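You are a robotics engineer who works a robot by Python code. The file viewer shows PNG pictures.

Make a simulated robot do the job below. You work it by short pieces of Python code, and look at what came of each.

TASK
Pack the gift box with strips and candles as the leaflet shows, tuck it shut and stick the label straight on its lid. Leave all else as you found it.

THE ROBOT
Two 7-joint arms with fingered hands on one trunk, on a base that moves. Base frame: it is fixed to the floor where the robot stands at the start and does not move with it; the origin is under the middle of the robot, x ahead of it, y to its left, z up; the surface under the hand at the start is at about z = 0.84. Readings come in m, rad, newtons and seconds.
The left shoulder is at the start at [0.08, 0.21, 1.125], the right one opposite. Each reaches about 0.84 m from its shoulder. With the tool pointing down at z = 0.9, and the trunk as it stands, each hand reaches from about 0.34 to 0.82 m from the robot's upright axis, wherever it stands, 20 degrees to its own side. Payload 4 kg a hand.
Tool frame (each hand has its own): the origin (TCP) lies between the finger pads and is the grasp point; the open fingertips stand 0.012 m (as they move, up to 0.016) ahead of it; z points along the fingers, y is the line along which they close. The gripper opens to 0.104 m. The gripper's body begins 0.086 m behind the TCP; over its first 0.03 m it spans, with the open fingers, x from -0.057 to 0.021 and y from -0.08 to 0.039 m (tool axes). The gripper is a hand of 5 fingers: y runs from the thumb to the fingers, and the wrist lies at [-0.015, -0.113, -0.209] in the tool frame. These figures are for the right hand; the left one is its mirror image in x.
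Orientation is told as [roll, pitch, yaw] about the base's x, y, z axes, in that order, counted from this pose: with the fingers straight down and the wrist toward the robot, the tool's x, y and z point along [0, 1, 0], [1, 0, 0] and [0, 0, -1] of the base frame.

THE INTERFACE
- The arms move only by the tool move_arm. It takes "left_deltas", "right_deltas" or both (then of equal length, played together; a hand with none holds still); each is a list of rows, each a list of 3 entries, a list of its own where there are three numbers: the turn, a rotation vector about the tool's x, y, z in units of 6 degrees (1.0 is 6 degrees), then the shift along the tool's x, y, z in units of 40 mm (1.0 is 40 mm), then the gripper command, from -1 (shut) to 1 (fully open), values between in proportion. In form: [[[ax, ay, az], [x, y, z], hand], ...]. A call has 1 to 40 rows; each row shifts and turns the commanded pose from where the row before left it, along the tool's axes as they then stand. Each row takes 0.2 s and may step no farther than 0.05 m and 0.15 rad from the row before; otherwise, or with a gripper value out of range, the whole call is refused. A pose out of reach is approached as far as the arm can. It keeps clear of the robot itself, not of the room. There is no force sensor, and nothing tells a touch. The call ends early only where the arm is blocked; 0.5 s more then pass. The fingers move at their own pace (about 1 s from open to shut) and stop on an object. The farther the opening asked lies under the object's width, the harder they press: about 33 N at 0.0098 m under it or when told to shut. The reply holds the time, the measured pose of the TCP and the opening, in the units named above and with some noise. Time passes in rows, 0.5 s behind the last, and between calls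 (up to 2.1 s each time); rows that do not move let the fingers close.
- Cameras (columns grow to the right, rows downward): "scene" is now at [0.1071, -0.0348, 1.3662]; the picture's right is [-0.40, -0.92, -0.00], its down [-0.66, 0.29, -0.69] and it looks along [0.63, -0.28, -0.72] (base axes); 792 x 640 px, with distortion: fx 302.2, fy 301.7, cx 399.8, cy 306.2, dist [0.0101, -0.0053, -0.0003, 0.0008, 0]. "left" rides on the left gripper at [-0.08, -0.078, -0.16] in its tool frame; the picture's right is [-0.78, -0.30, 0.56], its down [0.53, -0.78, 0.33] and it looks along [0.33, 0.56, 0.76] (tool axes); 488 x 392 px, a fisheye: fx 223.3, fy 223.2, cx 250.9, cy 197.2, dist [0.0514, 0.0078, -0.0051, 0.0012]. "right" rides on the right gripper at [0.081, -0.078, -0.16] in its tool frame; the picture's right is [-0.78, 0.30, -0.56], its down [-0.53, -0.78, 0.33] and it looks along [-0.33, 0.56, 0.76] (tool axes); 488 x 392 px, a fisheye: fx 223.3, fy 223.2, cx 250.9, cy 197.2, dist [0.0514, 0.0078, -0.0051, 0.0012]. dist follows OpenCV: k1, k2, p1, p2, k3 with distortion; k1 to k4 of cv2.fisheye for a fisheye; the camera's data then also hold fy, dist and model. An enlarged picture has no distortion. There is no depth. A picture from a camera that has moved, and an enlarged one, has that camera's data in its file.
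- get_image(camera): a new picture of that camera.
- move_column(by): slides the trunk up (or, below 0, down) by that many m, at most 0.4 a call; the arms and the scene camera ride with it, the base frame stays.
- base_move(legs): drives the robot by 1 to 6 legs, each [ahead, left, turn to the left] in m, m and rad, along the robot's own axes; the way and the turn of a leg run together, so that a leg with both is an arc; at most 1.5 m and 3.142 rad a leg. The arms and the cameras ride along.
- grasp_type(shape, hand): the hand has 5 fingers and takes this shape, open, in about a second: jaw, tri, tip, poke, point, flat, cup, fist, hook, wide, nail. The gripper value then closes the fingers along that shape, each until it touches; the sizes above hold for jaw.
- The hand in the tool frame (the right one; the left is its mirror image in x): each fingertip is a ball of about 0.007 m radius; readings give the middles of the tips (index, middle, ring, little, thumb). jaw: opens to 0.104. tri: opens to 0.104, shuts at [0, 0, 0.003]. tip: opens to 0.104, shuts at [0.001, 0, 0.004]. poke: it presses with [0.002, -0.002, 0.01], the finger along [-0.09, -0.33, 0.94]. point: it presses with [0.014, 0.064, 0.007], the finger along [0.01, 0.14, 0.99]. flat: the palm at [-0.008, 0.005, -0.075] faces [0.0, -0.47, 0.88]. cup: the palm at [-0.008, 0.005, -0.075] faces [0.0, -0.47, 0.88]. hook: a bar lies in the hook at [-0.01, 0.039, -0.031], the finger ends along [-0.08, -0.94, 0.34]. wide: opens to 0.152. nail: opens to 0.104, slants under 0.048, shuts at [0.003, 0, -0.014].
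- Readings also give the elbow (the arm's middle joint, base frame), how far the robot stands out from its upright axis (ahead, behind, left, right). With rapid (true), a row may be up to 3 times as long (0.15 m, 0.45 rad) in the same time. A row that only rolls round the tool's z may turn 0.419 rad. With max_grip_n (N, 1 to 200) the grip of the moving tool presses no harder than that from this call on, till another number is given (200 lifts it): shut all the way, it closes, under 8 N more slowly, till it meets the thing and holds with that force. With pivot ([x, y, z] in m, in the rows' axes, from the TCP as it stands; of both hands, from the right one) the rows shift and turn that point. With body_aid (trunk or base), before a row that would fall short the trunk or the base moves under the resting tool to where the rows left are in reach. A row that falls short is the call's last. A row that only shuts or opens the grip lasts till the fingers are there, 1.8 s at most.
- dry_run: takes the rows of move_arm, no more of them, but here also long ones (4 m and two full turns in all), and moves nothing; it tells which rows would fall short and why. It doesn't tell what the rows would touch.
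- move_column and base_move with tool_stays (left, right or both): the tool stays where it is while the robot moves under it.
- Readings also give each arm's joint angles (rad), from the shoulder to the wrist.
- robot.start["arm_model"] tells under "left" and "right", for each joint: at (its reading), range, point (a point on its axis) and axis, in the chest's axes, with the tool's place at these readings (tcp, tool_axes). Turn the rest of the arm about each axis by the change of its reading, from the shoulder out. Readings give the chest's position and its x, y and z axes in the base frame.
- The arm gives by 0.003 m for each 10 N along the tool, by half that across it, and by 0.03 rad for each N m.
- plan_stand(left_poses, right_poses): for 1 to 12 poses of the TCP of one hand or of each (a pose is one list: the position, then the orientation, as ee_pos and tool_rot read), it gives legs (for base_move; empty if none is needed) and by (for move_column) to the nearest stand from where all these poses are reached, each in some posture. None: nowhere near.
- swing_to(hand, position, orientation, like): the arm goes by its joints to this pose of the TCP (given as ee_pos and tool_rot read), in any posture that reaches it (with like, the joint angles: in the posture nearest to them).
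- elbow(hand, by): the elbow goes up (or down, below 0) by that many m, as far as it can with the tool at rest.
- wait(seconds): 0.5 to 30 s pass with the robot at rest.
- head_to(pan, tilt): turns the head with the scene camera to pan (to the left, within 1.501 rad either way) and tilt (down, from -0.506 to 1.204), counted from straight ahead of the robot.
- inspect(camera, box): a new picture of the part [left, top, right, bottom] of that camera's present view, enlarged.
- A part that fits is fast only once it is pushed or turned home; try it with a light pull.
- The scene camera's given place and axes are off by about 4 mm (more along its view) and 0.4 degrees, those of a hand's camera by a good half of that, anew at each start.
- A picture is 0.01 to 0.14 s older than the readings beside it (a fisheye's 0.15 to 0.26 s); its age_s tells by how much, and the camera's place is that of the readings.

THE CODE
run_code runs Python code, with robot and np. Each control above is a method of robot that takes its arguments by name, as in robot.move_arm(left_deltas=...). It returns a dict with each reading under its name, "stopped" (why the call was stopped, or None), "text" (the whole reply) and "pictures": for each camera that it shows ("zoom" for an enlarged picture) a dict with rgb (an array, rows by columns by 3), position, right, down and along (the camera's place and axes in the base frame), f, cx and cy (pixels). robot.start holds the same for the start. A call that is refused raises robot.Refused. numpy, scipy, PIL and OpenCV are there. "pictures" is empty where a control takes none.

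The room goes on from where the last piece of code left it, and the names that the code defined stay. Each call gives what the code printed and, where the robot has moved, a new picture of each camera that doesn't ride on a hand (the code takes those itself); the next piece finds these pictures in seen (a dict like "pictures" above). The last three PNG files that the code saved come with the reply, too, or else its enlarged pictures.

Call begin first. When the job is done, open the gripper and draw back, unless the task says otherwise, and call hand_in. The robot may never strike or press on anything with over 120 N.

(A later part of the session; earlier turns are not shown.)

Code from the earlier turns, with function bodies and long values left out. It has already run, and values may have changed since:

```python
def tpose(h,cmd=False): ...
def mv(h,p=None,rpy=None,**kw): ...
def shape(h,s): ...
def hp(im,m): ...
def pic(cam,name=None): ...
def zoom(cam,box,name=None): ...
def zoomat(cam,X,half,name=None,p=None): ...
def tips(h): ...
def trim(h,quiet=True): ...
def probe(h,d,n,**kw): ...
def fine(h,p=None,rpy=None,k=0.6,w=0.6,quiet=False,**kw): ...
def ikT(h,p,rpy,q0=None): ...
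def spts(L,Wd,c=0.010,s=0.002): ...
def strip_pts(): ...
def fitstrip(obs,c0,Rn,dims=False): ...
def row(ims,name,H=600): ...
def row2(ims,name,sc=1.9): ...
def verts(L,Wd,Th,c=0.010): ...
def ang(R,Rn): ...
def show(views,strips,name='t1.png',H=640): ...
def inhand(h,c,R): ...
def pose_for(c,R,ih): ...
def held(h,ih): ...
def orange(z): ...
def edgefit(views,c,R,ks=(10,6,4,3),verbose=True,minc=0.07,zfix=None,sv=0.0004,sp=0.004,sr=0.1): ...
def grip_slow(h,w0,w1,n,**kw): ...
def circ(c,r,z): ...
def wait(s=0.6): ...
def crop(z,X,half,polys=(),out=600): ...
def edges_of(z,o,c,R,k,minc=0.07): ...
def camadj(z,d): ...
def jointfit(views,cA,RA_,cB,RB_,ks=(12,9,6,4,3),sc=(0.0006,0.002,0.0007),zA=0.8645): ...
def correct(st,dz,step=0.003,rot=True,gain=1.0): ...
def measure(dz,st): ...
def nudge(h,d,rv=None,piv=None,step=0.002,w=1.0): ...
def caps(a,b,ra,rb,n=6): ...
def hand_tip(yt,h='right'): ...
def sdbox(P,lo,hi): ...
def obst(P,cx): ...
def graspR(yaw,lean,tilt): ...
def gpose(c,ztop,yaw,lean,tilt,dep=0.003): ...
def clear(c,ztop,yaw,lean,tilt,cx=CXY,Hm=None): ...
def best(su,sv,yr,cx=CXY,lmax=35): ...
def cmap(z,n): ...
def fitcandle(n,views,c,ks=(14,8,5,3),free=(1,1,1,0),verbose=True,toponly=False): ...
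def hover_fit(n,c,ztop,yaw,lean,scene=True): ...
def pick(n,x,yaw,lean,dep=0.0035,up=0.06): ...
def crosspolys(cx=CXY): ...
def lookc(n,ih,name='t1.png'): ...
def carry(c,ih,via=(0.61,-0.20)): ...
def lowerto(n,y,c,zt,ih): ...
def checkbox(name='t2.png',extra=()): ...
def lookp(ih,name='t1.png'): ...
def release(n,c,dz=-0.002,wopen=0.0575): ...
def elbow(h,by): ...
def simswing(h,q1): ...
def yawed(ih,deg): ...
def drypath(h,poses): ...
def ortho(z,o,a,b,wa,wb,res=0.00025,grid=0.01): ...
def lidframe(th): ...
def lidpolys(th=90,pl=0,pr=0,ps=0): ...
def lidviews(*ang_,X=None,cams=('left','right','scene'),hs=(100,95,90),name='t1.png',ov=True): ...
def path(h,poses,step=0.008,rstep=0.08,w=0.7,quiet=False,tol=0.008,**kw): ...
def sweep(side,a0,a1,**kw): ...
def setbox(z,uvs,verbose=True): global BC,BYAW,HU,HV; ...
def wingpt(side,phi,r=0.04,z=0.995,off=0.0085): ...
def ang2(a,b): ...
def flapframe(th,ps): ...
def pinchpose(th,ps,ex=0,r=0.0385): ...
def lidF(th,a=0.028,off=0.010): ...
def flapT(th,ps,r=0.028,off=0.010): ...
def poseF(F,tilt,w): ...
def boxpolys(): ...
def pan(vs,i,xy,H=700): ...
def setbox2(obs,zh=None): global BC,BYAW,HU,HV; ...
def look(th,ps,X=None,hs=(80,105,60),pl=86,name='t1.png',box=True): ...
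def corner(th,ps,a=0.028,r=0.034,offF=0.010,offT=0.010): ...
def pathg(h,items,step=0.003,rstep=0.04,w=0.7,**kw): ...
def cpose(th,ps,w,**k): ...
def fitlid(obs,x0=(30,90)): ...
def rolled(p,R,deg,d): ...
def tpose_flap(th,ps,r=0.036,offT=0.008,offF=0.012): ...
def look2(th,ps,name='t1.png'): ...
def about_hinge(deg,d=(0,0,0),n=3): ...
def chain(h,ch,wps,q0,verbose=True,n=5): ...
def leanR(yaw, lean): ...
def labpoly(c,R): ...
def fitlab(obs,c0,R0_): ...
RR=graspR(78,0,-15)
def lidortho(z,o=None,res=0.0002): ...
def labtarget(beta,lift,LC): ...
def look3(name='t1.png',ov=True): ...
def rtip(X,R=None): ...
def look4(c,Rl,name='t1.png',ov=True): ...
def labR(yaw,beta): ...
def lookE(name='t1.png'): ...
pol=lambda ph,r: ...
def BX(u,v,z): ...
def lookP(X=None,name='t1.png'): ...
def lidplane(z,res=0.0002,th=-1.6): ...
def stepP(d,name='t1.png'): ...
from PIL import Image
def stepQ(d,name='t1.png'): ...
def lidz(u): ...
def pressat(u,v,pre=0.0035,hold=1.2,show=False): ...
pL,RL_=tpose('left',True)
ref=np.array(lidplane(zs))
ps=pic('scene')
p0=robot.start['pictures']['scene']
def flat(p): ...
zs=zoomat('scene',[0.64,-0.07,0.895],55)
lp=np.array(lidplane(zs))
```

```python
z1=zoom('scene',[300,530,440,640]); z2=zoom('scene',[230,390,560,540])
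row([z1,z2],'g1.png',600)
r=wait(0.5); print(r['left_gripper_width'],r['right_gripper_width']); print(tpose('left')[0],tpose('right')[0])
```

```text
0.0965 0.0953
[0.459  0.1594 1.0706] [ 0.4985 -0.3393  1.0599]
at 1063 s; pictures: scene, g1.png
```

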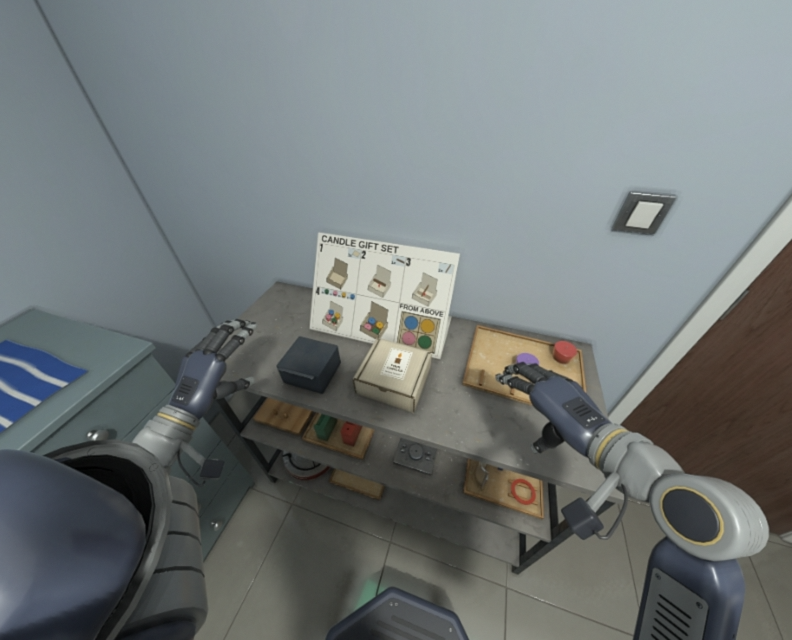

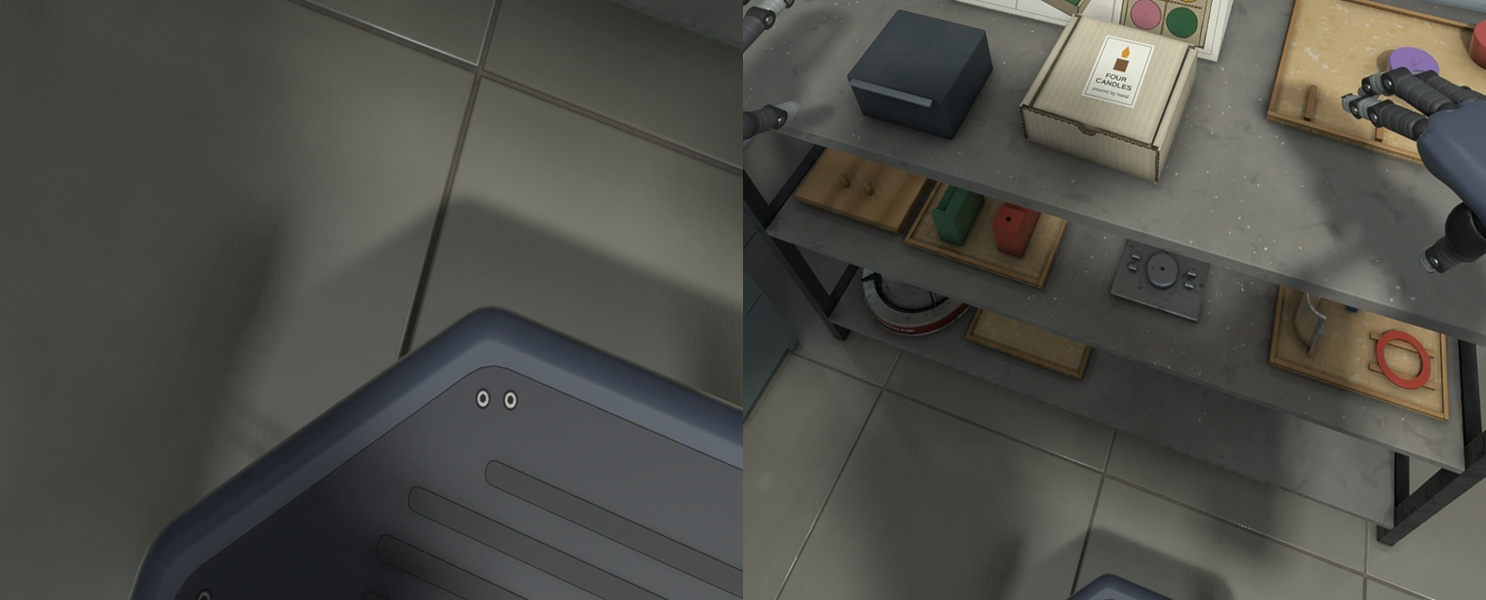

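Request:
hand_in()

```text
Handed in.
```

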